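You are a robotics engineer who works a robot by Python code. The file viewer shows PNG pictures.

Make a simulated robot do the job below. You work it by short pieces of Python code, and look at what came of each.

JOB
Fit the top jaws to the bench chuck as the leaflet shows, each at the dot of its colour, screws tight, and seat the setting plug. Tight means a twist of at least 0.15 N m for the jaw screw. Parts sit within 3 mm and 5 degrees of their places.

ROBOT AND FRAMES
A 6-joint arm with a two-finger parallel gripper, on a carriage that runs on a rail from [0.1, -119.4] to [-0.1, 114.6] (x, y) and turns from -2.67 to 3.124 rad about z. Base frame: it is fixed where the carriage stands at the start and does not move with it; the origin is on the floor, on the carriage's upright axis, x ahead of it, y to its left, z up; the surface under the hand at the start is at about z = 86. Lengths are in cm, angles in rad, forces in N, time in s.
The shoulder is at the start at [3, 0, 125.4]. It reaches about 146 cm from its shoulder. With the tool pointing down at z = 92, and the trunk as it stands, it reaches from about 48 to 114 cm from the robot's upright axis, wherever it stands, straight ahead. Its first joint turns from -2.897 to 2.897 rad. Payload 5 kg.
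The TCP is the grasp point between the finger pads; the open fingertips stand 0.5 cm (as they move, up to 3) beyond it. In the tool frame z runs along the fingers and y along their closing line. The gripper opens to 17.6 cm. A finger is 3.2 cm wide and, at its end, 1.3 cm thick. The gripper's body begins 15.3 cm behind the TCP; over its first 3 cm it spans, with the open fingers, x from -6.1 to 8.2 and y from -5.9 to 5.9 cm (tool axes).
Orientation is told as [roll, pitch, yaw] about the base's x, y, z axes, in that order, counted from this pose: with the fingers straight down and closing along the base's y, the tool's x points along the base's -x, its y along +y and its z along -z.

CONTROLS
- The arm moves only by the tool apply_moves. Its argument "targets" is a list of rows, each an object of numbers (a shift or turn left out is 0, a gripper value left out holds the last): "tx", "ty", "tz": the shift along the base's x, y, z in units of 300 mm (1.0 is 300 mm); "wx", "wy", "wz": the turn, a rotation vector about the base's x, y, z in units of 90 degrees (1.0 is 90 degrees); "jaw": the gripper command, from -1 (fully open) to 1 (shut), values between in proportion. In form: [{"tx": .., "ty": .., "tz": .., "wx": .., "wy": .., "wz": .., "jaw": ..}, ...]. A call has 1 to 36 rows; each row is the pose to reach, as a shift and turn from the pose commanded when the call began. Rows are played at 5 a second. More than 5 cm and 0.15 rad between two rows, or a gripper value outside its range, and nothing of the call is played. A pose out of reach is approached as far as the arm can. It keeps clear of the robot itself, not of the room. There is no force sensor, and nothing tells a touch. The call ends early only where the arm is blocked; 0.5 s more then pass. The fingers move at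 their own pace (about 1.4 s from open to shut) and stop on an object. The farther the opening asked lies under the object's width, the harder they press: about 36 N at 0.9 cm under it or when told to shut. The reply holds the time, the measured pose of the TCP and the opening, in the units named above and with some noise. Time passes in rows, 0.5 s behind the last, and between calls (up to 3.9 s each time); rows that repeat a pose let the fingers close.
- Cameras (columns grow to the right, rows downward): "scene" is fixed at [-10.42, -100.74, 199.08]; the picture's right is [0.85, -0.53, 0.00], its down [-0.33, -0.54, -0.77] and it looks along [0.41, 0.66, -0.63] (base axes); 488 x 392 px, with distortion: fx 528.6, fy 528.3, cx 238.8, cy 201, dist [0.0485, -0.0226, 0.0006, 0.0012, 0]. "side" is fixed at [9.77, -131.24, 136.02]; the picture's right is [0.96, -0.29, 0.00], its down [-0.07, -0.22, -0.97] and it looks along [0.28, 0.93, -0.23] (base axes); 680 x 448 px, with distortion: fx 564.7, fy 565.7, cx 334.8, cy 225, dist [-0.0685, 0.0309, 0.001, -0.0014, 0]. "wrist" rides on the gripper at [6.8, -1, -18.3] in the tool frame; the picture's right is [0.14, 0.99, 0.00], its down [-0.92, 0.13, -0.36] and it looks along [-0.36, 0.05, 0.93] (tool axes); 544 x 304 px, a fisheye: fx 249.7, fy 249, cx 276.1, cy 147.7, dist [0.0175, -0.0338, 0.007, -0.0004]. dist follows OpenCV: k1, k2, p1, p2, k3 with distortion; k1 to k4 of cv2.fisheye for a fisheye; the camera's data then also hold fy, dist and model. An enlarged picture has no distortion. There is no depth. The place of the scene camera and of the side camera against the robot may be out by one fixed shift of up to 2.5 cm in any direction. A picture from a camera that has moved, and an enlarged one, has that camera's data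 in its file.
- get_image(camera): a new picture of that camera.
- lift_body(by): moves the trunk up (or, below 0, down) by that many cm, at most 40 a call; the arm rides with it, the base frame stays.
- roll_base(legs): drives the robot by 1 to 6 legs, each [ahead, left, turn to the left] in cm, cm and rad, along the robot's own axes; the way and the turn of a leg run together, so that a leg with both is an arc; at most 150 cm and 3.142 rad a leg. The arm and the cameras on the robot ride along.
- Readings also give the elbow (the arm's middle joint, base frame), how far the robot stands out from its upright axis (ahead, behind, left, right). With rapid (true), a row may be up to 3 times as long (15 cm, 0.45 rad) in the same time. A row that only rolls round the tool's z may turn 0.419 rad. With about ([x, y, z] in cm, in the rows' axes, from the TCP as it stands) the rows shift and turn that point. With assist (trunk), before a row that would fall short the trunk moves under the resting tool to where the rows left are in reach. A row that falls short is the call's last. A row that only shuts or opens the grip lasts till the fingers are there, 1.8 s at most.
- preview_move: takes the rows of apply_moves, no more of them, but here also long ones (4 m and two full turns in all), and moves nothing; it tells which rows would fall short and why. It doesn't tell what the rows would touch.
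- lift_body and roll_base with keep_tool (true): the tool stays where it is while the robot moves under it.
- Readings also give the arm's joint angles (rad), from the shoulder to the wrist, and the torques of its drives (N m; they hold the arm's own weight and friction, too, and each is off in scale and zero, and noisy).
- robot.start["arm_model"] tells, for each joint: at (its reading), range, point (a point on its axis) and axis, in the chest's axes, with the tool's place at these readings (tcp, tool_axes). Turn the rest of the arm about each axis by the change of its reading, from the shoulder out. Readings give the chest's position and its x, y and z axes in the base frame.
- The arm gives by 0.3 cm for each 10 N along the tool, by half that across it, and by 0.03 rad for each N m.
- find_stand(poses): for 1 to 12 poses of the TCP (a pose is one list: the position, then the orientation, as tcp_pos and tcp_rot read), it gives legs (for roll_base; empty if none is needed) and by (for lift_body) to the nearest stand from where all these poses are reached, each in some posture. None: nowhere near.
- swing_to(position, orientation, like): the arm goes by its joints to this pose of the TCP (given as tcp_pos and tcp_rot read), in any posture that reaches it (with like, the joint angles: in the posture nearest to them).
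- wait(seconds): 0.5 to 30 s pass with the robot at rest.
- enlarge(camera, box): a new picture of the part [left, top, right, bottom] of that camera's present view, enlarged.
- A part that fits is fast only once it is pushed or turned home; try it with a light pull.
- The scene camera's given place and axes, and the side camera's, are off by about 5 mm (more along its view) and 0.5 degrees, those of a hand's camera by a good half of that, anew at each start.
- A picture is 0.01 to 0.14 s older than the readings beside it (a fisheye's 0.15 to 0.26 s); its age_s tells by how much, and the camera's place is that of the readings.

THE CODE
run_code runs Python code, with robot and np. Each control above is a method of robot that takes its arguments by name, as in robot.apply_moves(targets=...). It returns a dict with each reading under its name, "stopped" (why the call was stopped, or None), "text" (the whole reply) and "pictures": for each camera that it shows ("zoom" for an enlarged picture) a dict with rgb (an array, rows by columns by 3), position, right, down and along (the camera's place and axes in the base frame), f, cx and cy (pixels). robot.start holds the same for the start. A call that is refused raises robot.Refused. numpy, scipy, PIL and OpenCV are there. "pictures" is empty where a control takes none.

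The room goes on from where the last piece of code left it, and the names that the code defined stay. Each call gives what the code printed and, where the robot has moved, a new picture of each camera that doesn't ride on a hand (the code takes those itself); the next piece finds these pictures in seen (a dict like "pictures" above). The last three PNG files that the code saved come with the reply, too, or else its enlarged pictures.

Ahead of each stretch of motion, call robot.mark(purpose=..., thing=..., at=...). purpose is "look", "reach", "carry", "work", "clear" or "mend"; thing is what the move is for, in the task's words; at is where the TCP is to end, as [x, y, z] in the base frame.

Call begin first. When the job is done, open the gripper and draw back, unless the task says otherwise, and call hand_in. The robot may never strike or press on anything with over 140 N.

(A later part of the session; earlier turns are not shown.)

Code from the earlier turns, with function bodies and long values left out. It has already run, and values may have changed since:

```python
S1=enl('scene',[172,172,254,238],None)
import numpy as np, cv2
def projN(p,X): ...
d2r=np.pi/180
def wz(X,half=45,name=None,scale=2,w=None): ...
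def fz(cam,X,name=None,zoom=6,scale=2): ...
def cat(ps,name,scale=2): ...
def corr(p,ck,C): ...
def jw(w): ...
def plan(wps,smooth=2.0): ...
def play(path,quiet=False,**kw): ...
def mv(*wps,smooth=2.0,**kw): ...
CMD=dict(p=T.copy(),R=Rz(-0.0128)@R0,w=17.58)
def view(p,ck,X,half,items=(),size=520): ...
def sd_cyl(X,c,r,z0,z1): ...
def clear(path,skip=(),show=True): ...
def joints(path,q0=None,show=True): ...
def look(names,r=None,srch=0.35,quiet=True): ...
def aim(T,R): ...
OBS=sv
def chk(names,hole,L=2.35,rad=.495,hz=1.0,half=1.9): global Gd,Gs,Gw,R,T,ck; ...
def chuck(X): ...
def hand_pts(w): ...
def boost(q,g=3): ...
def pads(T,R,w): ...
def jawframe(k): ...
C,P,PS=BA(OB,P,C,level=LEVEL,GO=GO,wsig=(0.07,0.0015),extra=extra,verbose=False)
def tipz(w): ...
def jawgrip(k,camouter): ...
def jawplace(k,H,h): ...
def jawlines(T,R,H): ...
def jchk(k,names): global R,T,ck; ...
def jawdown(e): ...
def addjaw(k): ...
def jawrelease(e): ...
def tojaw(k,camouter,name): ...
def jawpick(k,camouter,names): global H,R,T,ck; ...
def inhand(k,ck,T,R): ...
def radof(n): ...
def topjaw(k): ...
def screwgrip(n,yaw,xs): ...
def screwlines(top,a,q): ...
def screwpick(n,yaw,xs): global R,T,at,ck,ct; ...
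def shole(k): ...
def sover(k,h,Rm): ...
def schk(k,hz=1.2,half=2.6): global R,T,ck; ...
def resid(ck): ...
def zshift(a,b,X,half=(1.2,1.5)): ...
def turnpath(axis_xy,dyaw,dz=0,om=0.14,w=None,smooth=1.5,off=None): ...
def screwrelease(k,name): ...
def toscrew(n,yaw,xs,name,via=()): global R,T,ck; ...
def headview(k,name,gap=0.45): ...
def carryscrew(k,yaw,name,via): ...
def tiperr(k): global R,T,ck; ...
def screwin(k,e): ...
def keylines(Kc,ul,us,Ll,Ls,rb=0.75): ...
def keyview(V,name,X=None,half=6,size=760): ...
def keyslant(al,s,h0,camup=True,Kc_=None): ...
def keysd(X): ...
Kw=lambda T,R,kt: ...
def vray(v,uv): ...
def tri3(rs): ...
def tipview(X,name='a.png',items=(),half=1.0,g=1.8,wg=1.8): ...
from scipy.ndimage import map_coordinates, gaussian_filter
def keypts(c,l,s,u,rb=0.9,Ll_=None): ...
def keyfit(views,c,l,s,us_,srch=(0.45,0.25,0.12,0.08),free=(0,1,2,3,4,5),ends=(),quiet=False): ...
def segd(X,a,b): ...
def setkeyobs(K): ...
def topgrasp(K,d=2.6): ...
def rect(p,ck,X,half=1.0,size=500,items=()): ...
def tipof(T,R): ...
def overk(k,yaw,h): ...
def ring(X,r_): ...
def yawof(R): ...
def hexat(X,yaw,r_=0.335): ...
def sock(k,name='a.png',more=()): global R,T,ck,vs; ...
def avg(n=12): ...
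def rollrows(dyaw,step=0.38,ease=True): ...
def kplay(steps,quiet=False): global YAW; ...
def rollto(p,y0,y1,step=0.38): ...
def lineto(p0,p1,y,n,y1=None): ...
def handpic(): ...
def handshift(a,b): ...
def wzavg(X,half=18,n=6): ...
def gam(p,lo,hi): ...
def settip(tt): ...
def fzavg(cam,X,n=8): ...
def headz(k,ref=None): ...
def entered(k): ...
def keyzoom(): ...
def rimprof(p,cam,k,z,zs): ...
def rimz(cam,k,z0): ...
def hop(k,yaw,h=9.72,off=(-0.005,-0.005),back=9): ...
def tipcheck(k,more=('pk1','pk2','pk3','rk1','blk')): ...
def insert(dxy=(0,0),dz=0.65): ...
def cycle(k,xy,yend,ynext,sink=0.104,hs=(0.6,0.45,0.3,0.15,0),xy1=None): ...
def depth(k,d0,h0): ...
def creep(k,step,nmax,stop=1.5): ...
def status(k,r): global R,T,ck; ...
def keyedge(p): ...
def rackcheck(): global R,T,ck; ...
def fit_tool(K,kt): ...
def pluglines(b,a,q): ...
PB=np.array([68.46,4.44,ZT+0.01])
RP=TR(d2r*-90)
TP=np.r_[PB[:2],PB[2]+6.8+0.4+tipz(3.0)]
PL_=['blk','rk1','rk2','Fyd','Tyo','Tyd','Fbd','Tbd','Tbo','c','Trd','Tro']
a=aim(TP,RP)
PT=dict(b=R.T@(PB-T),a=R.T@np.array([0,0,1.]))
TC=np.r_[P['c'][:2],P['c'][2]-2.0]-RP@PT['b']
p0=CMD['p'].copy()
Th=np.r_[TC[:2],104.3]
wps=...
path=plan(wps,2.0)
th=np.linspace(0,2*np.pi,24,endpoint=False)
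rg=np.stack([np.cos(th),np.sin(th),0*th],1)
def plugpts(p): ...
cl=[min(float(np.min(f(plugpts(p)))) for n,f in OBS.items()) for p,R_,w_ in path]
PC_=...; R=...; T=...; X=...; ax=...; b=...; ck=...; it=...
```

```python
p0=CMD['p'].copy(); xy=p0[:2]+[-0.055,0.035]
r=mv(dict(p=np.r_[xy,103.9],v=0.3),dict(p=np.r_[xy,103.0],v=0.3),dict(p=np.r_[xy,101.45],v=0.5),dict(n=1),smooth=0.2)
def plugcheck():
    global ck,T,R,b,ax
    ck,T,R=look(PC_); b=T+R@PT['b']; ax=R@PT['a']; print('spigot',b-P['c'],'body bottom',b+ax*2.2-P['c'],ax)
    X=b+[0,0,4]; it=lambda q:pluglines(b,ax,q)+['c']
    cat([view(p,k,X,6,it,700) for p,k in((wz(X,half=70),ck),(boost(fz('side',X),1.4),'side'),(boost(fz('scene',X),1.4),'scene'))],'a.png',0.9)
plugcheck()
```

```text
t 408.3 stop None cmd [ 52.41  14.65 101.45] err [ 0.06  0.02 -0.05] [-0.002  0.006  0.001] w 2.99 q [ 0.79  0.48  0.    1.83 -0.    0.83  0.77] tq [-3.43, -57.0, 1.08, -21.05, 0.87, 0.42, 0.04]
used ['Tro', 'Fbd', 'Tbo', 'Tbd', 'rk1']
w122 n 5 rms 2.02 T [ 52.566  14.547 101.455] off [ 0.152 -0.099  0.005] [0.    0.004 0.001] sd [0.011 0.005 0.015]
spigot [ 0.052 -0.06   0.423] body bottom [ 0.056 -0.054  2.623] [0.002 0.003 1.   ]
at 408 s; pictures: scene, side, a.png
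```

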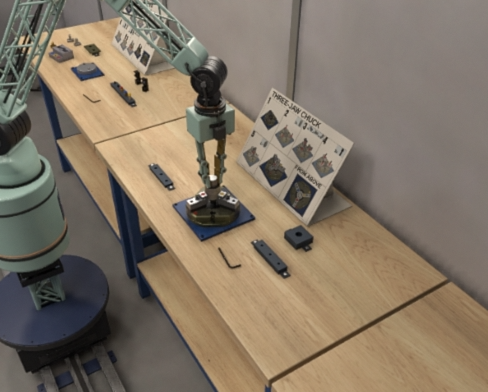

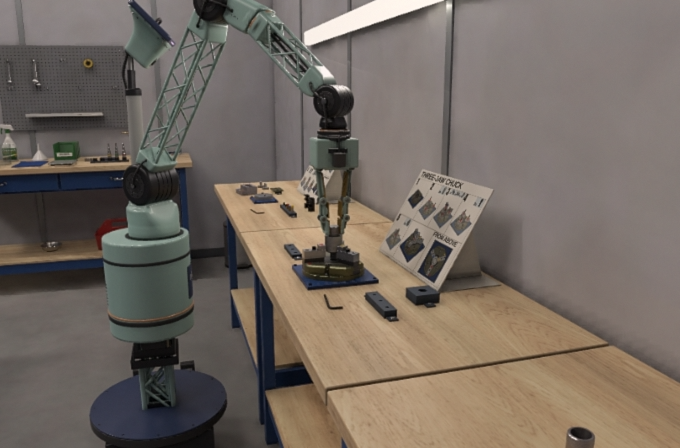

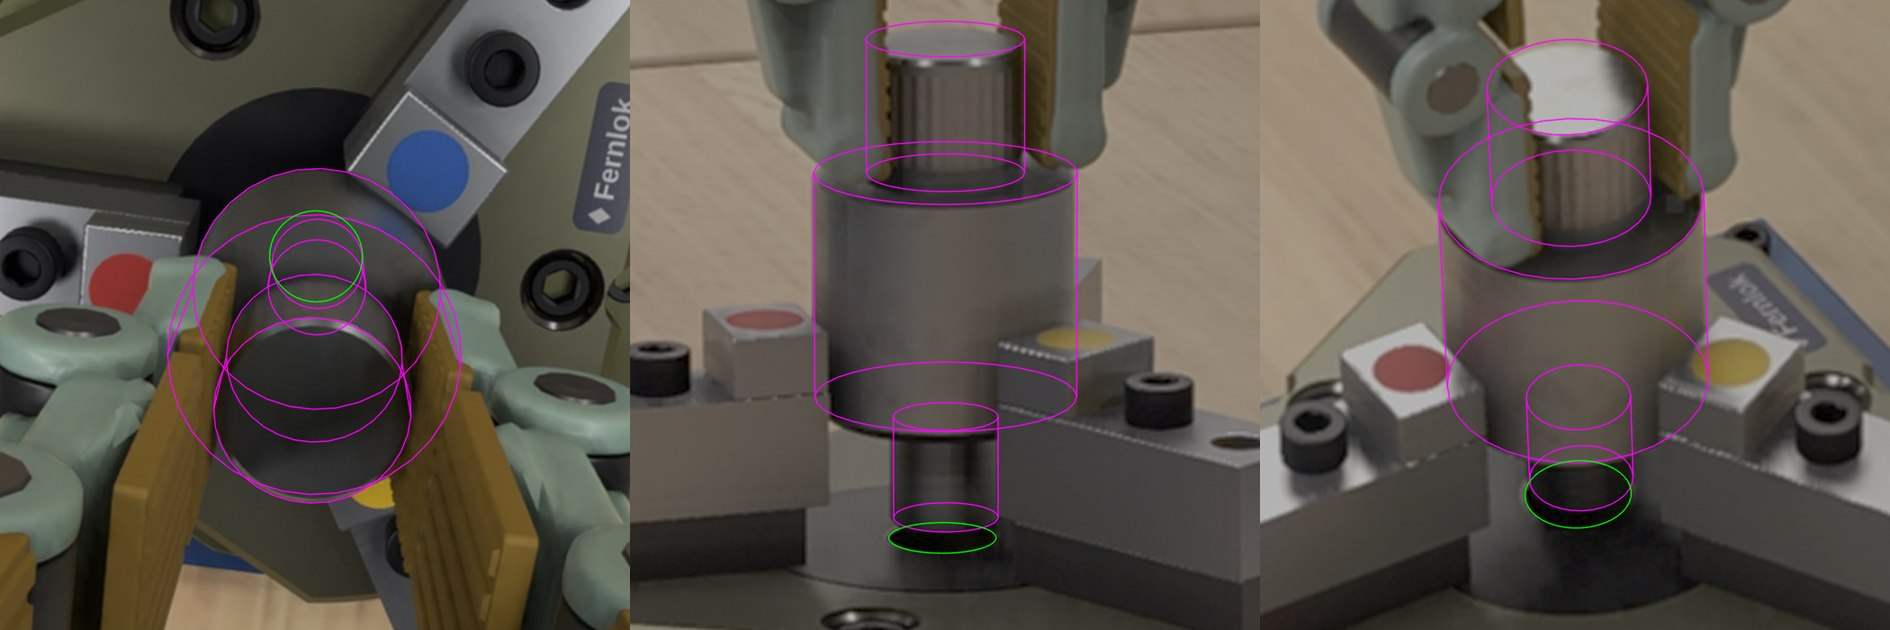

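```python
X=P['c']+[0,0,0.4]; it=lambda q:pluglines(b,ax,q)[:4]+['c']
p1_=gam(fzavg('side',X,4),3,90); p2_=gam(fzavg('scene',X,4),3,90)
cat([view(p1_,'side',X,1.8,it,600),view(p1_,'side',X,1.8,[],600)],'a.png',1.2)
cat([view(p2_,'scene',X,1.8,it,600),view(p2_,'scene',X,1.8,[],600)],'b.png',1.2)
```

```text
at 408 s; pictures: a.png, b.png
```

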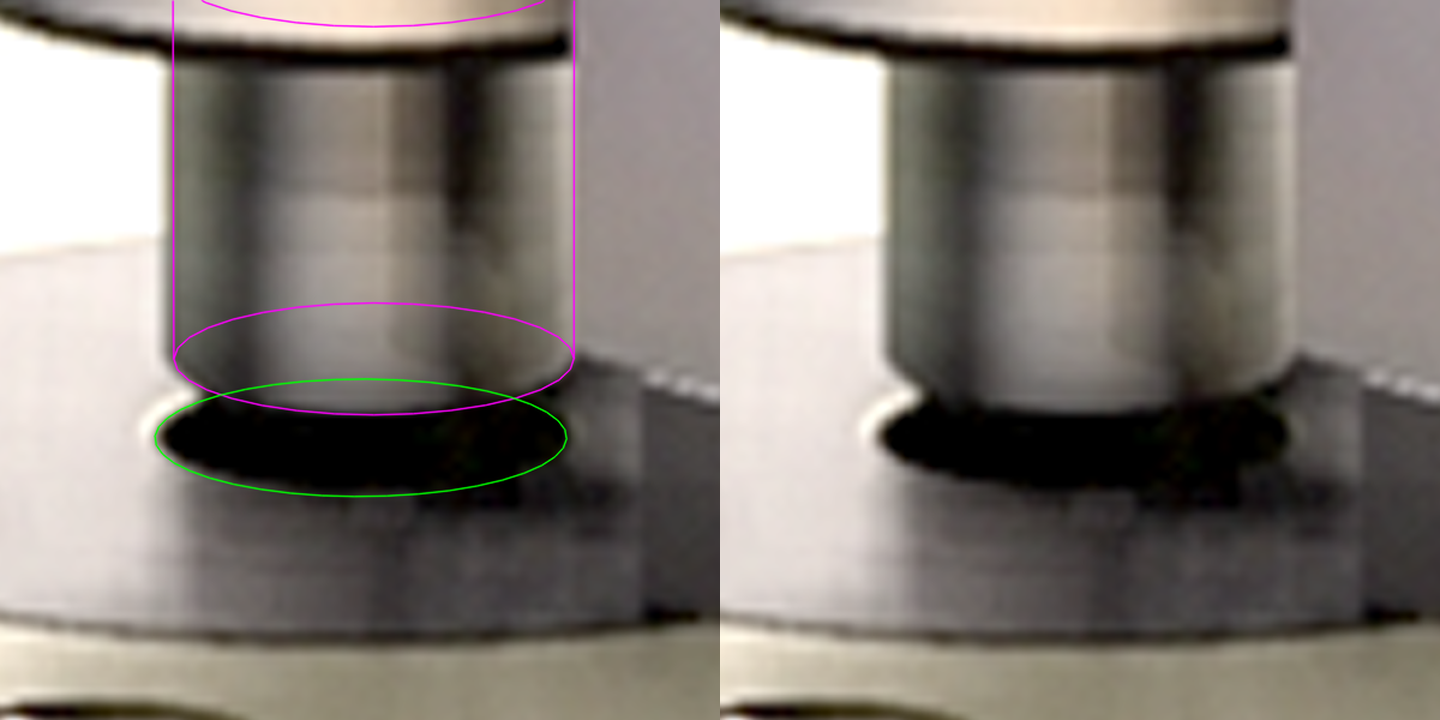

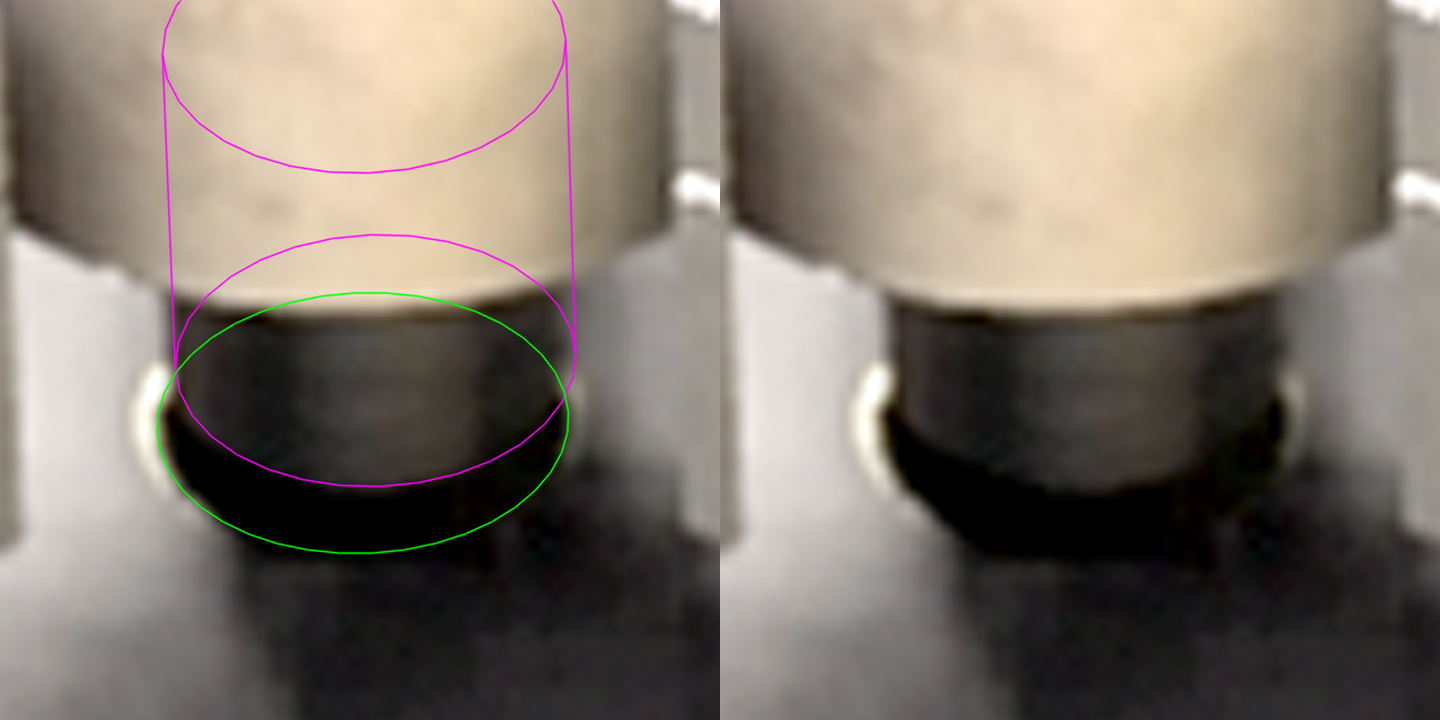

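```python
p0=CMD['p'].copy(); xy=p0[:2]+[-0.03,0.04]
r=mv(dict(p=np.r_[xy,101.2],v=0.2),dict(p=np.r_[xy,100.5],v=0.25),smooth=0.1)
ez=r['tcp_pos'][2]-CMD['p'][2]
if ez<0.15:
    r=mv(dict(p=np.r_[xy,99.4],v=0.4),dict(p=np.r_[xy,98.75],v=0.2),dict(n=1),smooth=0.1)
plugcheck()
```

```text
t 409.7 stop None cmd [ 52.38  14.69 100.5 ] err [-0.05 -0.05 -0.18] [ 0.002 -0.    -0.   ] w 2.99 q [0.79 0.48 0.   1.85 0.   0.81 0.76] tq [-3.33, -55.67, 1.84, -20.6, 0.41, 1.18, 0.06]
t 411.3 stop None cmd [52.38 14.69 98.75] err [ 0.05 -0.07  0.12] [ 0.002  0.005 -0.   ] w 2.99 q [ 0.79  0.5   0.    1.85 -0.    0.79  0.77] tq [-4.16, -52.04, 1.85, -16.83, 1.67, 0.16, -0.27]
used ['Tyd', 'Tro', 'Fbd', 'Tbo', 'Tbd', 'rk1']
w123 n 6 rms 1.9 T [52.448 14.596 98.804] off [ 0.064 -0.09   0.054] [0.001 0.004 0.001] sd [0.006 0.004 0.011]
spigot [-0.059 -0.005 -2.228] body bottom [-0.056 -0.    -0.028] [0.001 0.002 1.   ]
at 411 s; pictures: scene, side, a.png
```

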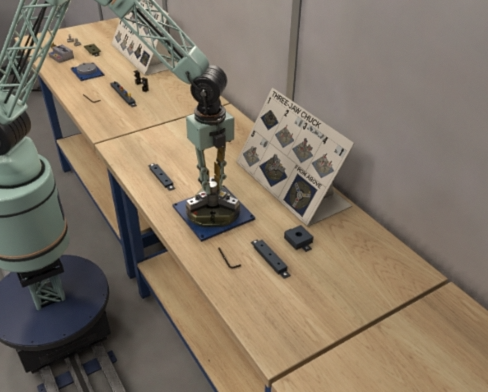

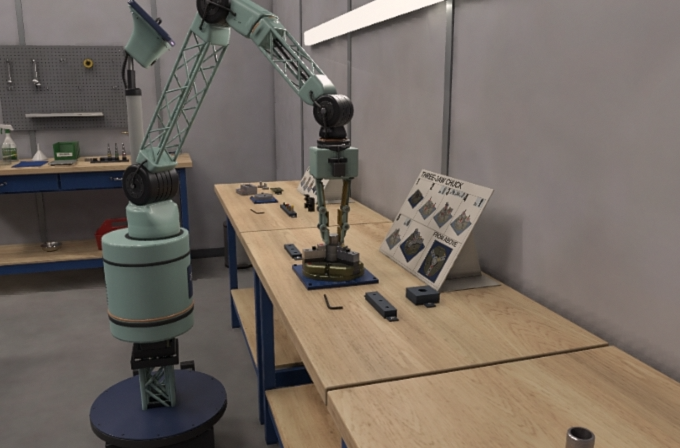

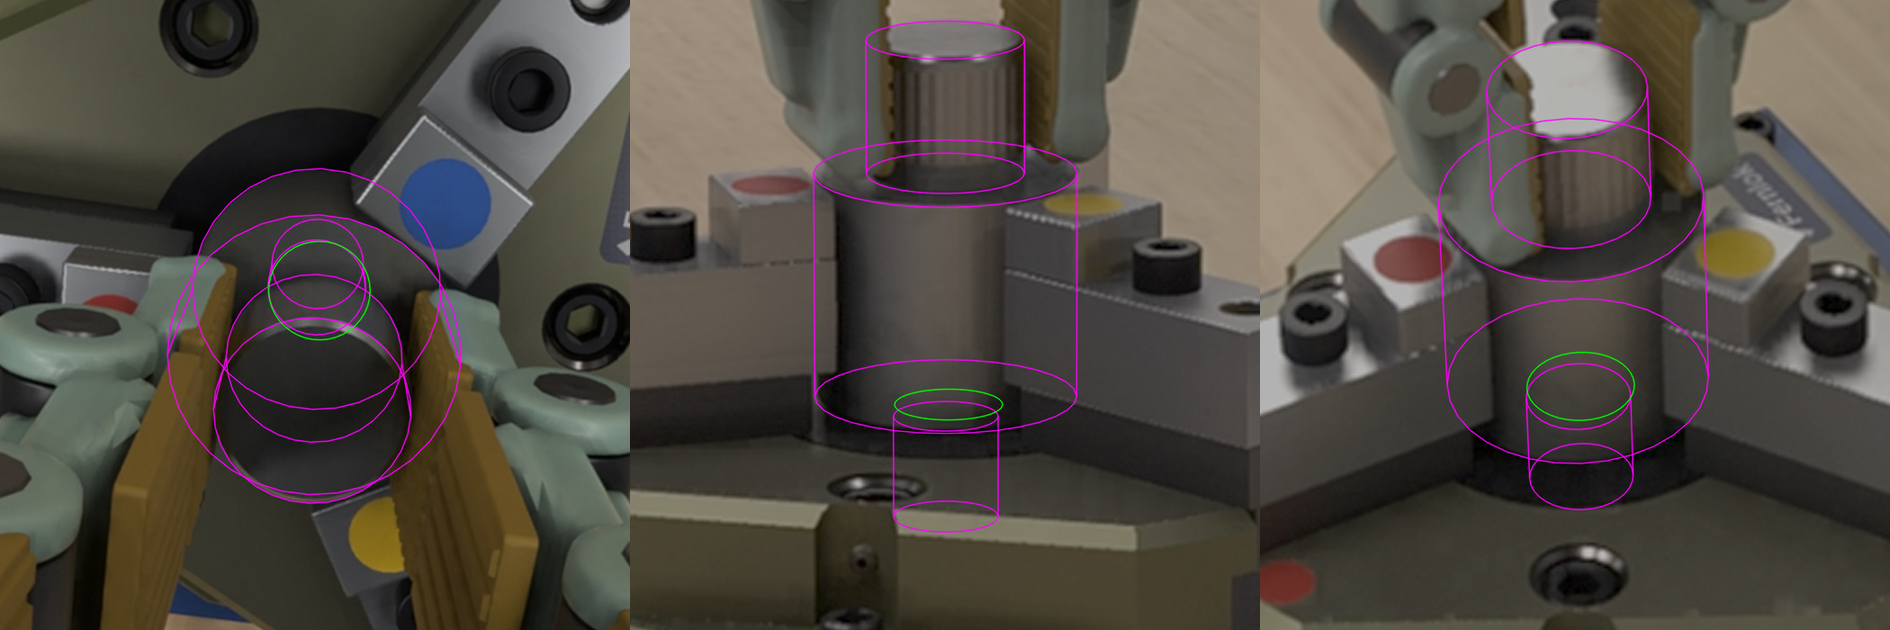

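```python
Xb=P['c']+[0,0,3.5]; A1=fzavg('side',Xb,3)
r=mv(dict(p=CMD['p']+[0,0,-0.45],v=0.2),dict(n=1))
A2=fzavg('side',Xb,3)
def plugtop(p):
    q=corr(p,'side',C); c0=np.r_[P['c'][:2],0]; fw=c0-np.r_[q['position'][:2],0]; fw/=np.linalg.norm(fw); rt=np.array([fw[1],-fw[0],0]); g=p['rgb'].mean(2); zs=np.arange(95.2,95.8,0.004); o=[]
    for a_ in d2r*np.arange(-35,16,5):
        u=projN(q,c0+2.5*(rt*np.sin(a_)-fw*np.cos(a_))+np.outer(zs,[0,0,1])); o.append(map_coordinates(g,[u[:,1],u[:,0]],order=3))
    pr=gaussian_filter(np.mean(o,0),4); return zs[np.argmax(np.abs(np.gradient(pr)))]
print(plugtop(A1),plugtop(A2))
bb=np.r_[P['c'][:2],P['c'][2]-2.2]
cat([view(gam(A1,3,110),'side',Xb,4.6,[],750),view(gam(A2,3,110),'side',Xb,4.6,[(P['c'],2.3),(P['c']+[0,0,0.2],2.5),(P['c']+[0,0,4.6],2.5),(P['c']+[0,0,7.2],1.5)],750)],'a.png',1.1)
```

```text
t 412.6 stop None cmd [52.38 14.69 98.3 ] err [ 0.05 -0.07  0.57] [ 0.002  0.005 -0.   ] w 2.99 q [ 0.79  0.5   0.    1.85 -0.    0.79  0.77] tq [-1.79, -43.88, 1.25, -16.0, 0.54, -0.48, 0.09]
95.50400000000037 95.50400000000037
at 413 s; pictures: scene, side, a.png
```

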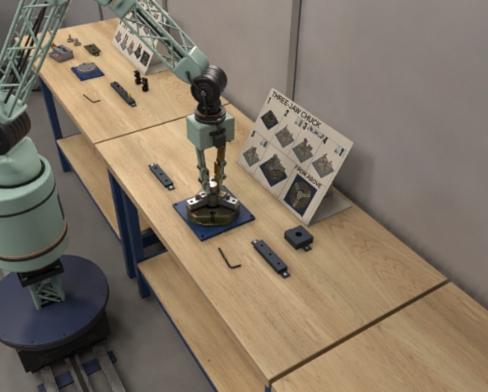

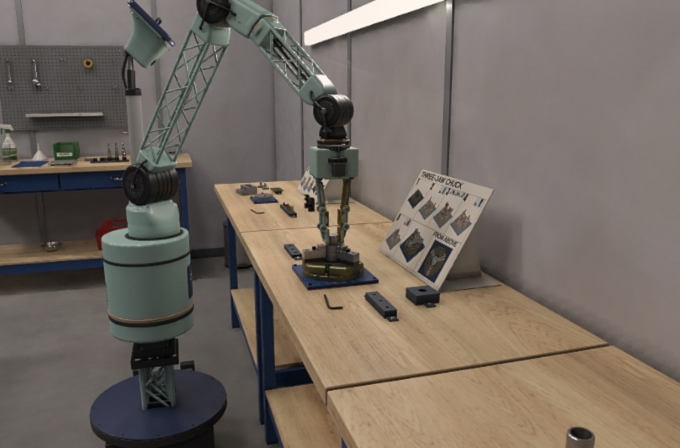

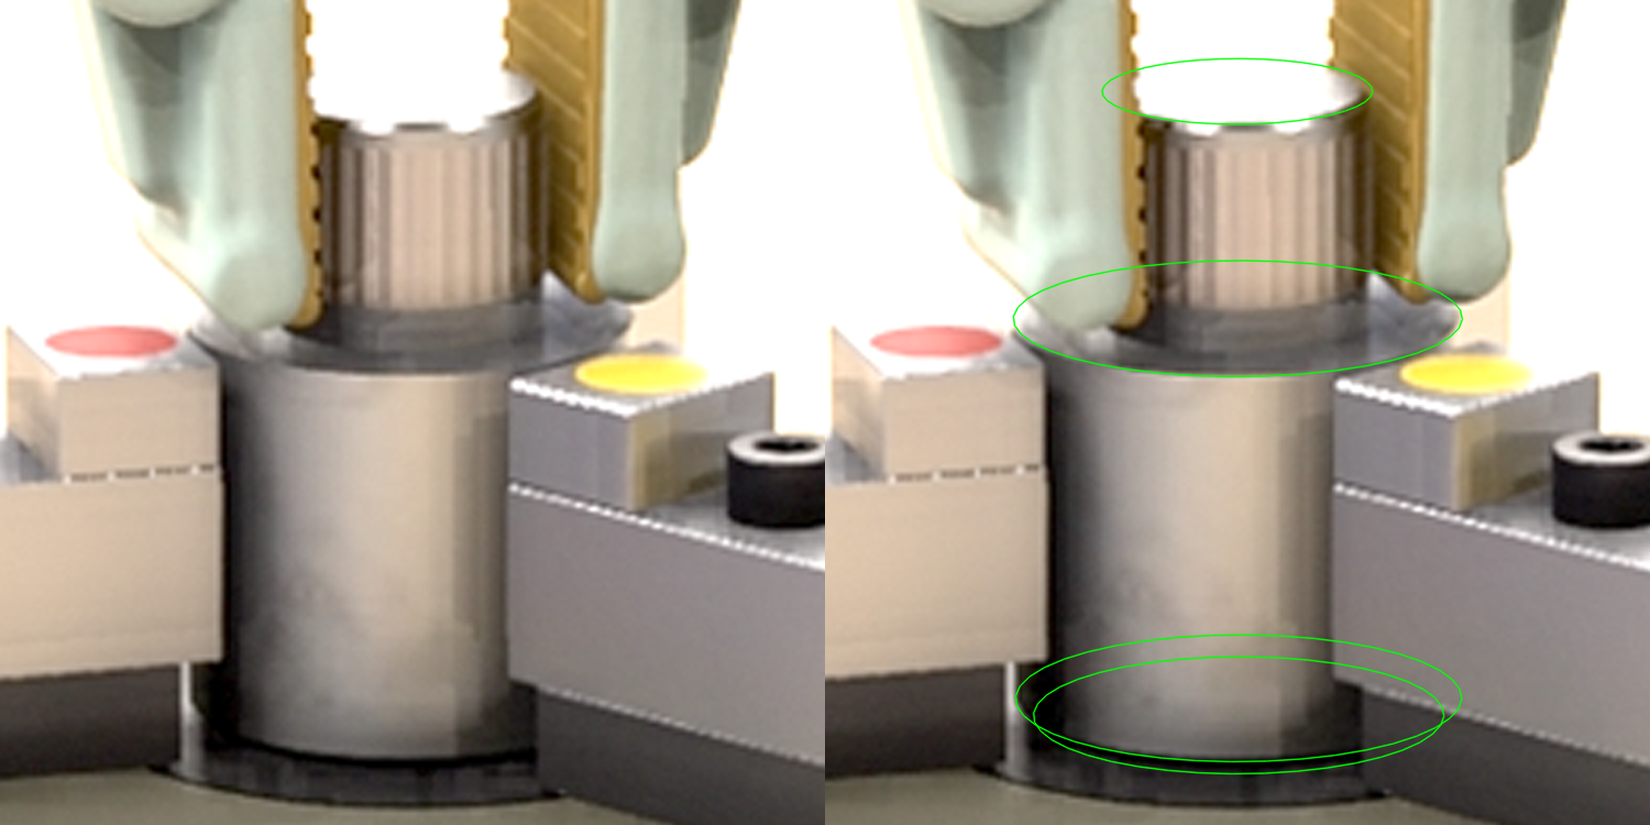

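```python
p0=CMD['p'].copy(); pE=np.array([45.,19.,116.])
wps=[dict(p=p0+[0,0,0.6],v=0.6),dict(w=5.5,n=2),dict(p=p0+[0,0,6],v=1.8,w=6.5),dict(p=pE,v=3,w=10)]
path=plan(wps,1.0); OBS['plugseated']=lambda X:sd_cyl(X,P['c'],1.5,95.5,98.1)
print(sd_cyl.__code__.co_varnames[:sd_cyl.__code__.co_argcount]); OBS.pop('plugseated')
print(len(path)); clear(path); joints(path)
for p,R_,w_ in path[:8]: print(p.round(2),round(w_,2))
robot.mark(purpose='clear',thing='setting plug',at=[float(x) for x in pE])
r=play(path)
Xc=P['c']+[0,0,3]
cat([boost(fz('scene',Xc),1.3),boost(fz('side',Xc),1.3)],'a.png',1.6)
w_=robot.get_image(camera='wrist')['pictures']['wrist']; cat([wz(Xc,half=110,w=w_)],'b.png',2)
```

```text
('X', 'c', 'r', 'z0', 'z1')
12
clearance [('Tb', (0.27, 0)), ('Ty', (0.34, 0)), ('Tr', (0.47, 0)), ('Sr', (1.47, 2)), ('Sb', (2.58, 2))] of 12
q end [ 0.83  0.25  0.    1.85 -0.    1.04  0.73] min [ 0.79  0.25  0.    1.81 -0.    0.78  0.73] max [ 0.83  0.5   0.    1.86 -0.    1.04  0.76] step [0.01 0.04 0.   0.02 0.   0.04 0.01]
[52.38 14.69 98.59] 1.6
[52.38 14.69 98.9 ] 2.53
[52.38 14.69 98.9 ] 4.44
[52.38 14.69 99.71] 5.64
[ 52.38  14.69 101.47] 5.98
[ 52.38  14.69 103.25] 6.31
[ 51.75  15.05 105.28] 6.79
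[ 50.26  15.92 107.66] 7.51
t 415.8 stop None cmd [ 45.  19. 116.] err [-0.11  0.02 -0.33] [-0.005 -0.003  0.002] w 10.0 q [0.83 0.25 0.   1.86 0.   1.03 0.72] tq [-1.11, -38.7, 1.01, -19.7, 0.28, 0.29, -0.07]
at 416 s; pictures: scene, side, a.png, b.png
```

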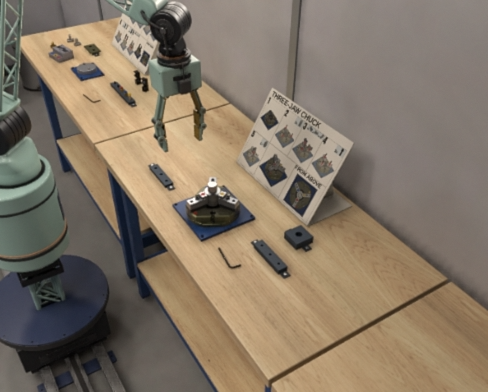

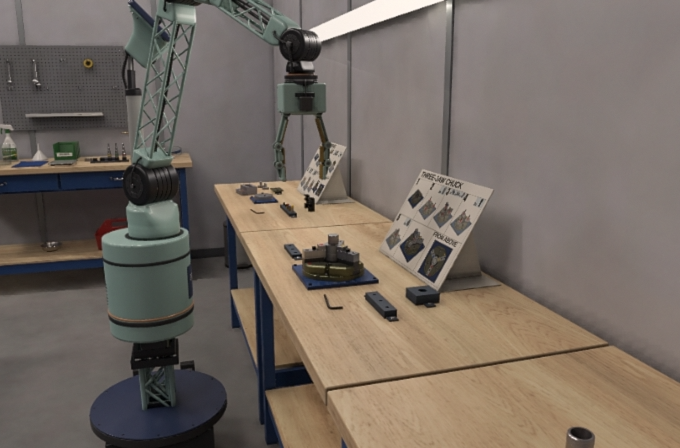

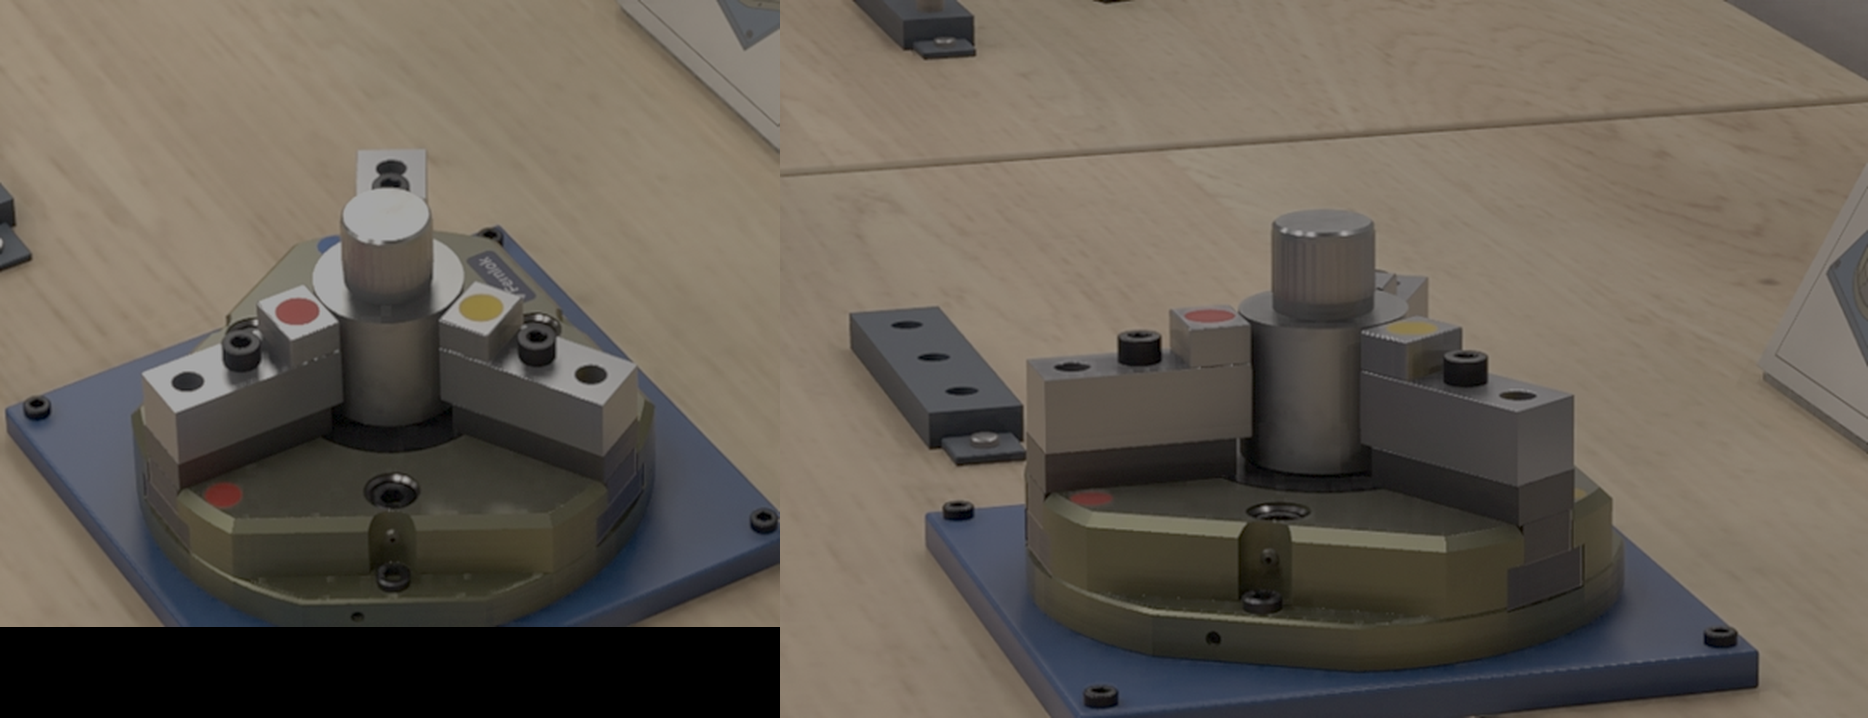

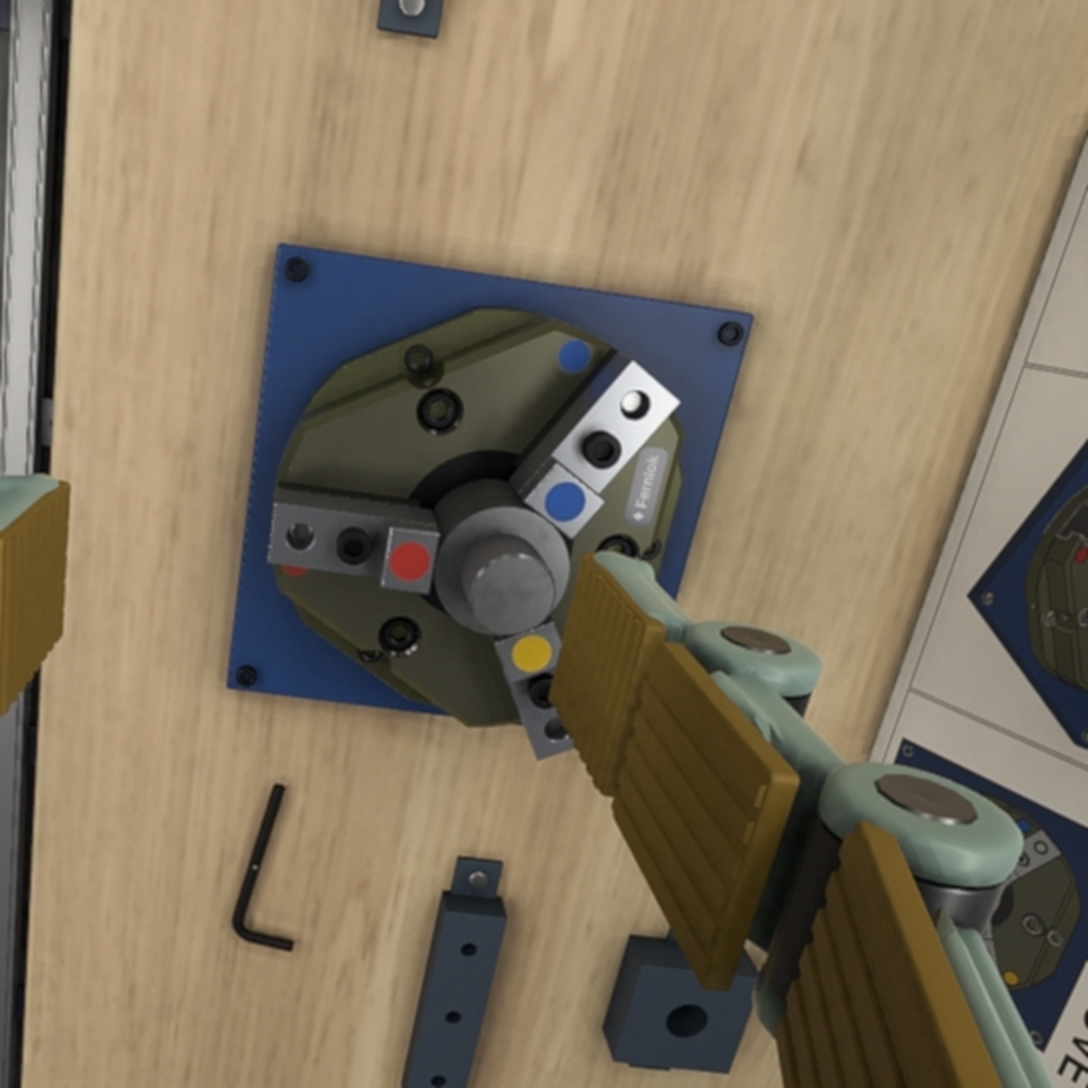

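```python
print('plug body top',plugtop(fzavg('side',Xb,3)))
print('heads',{k:round(rimz('side',k,95.09),3) for k in 'yr'})
s=robot.get_image(camera='scene')['pictures']['scene']
cat([robot.start['pictures']['scene'] if 'scene' in robot.start.get('pictures',{}) else S1,s],'a.png',1.9)
bb=np.r_[P['c'][:2],P['c'][2]-2.2]; X=P['c']+[0,0,4]
cat([view(boost(fz(c,X),1.4),c,X,5,lambda q:pluglines(bb,[0,0,1],q)[4:],700) for c in('side','scene')],'b.png',1)
```

```text
plug body top 95.50000000000037
heads {'y': np.float64(95.074), 'r': np.float64(95.076)}
at 416 s; pictures: a.png, b.png
```

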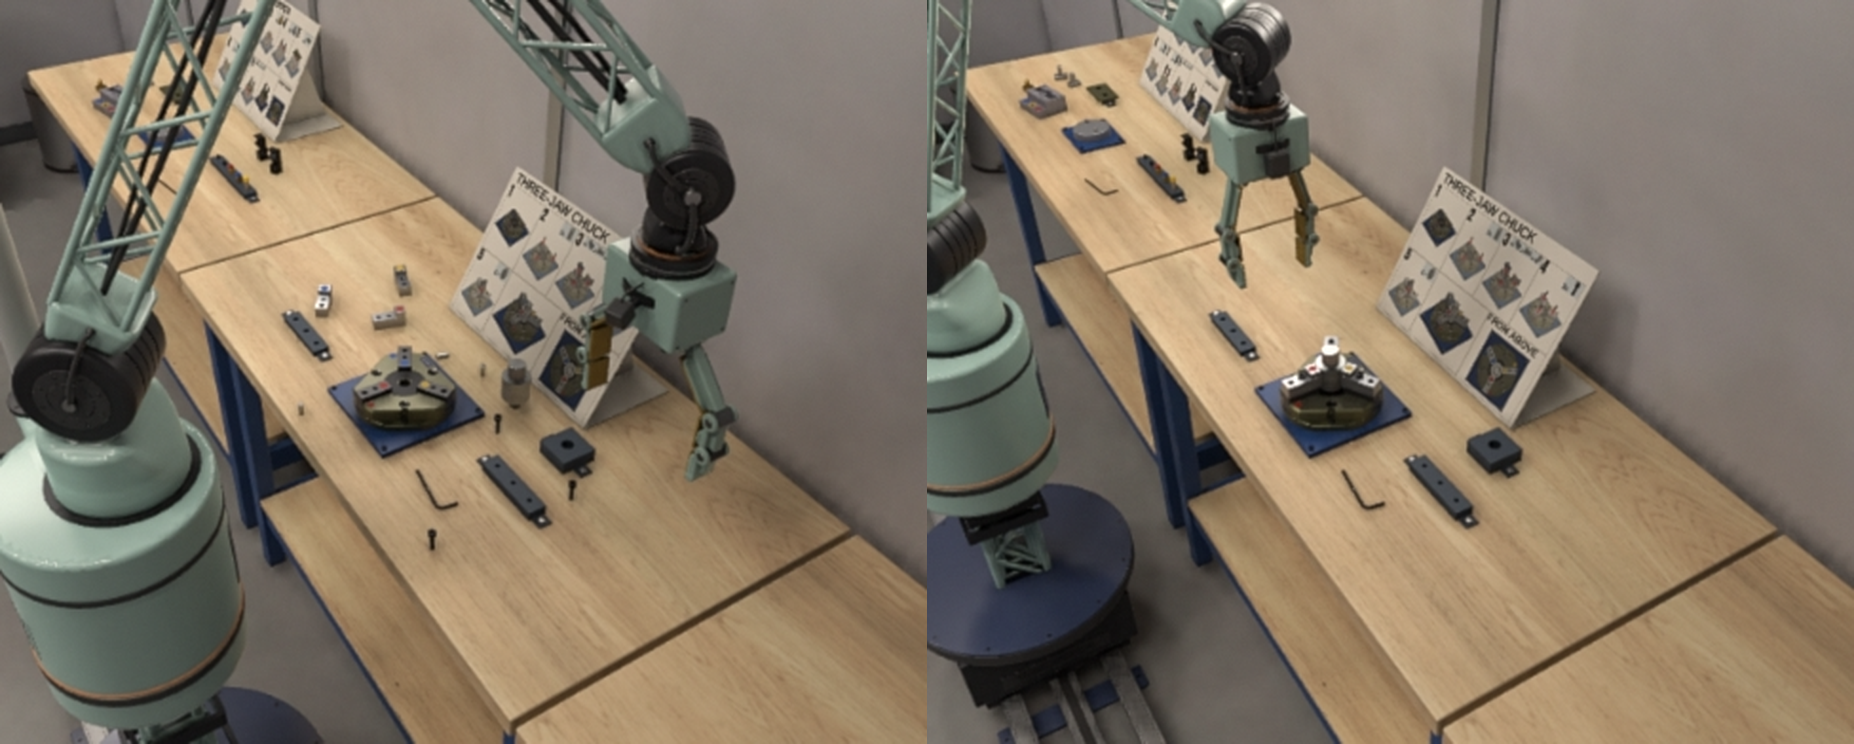

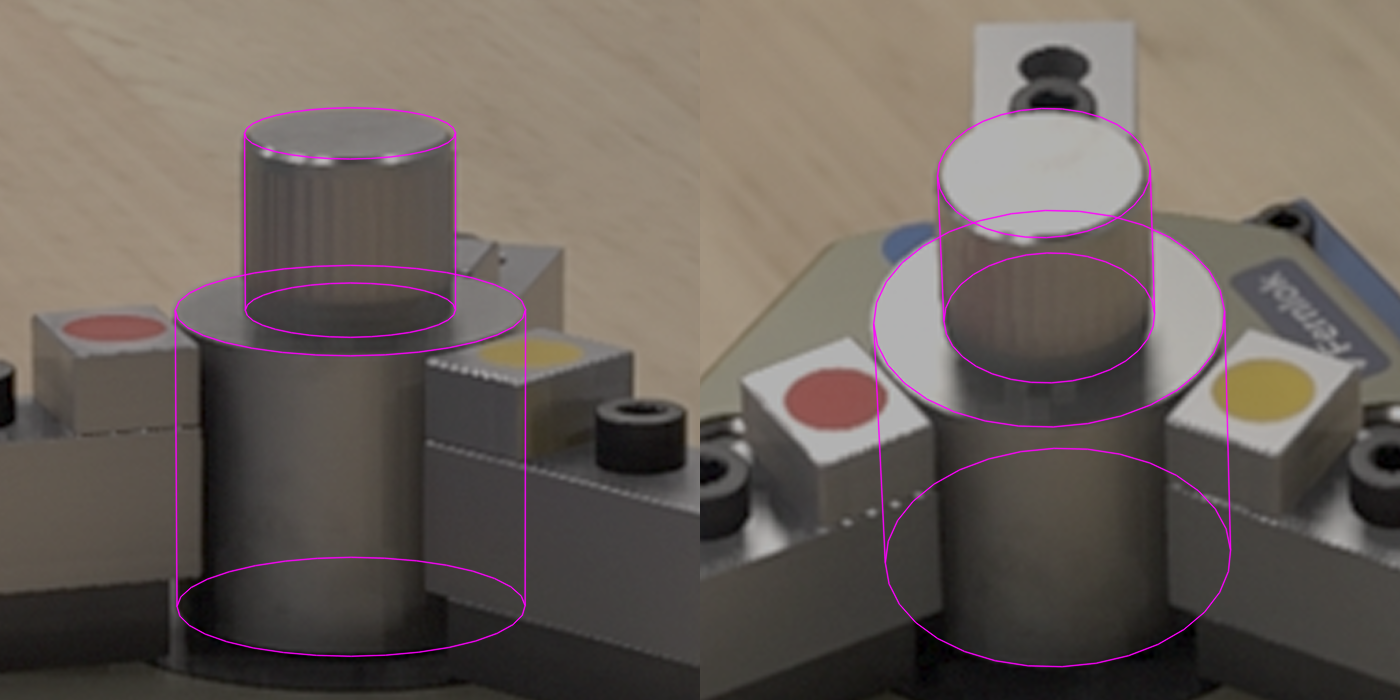

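Request:
hand_in()

```text
Handed in.
```

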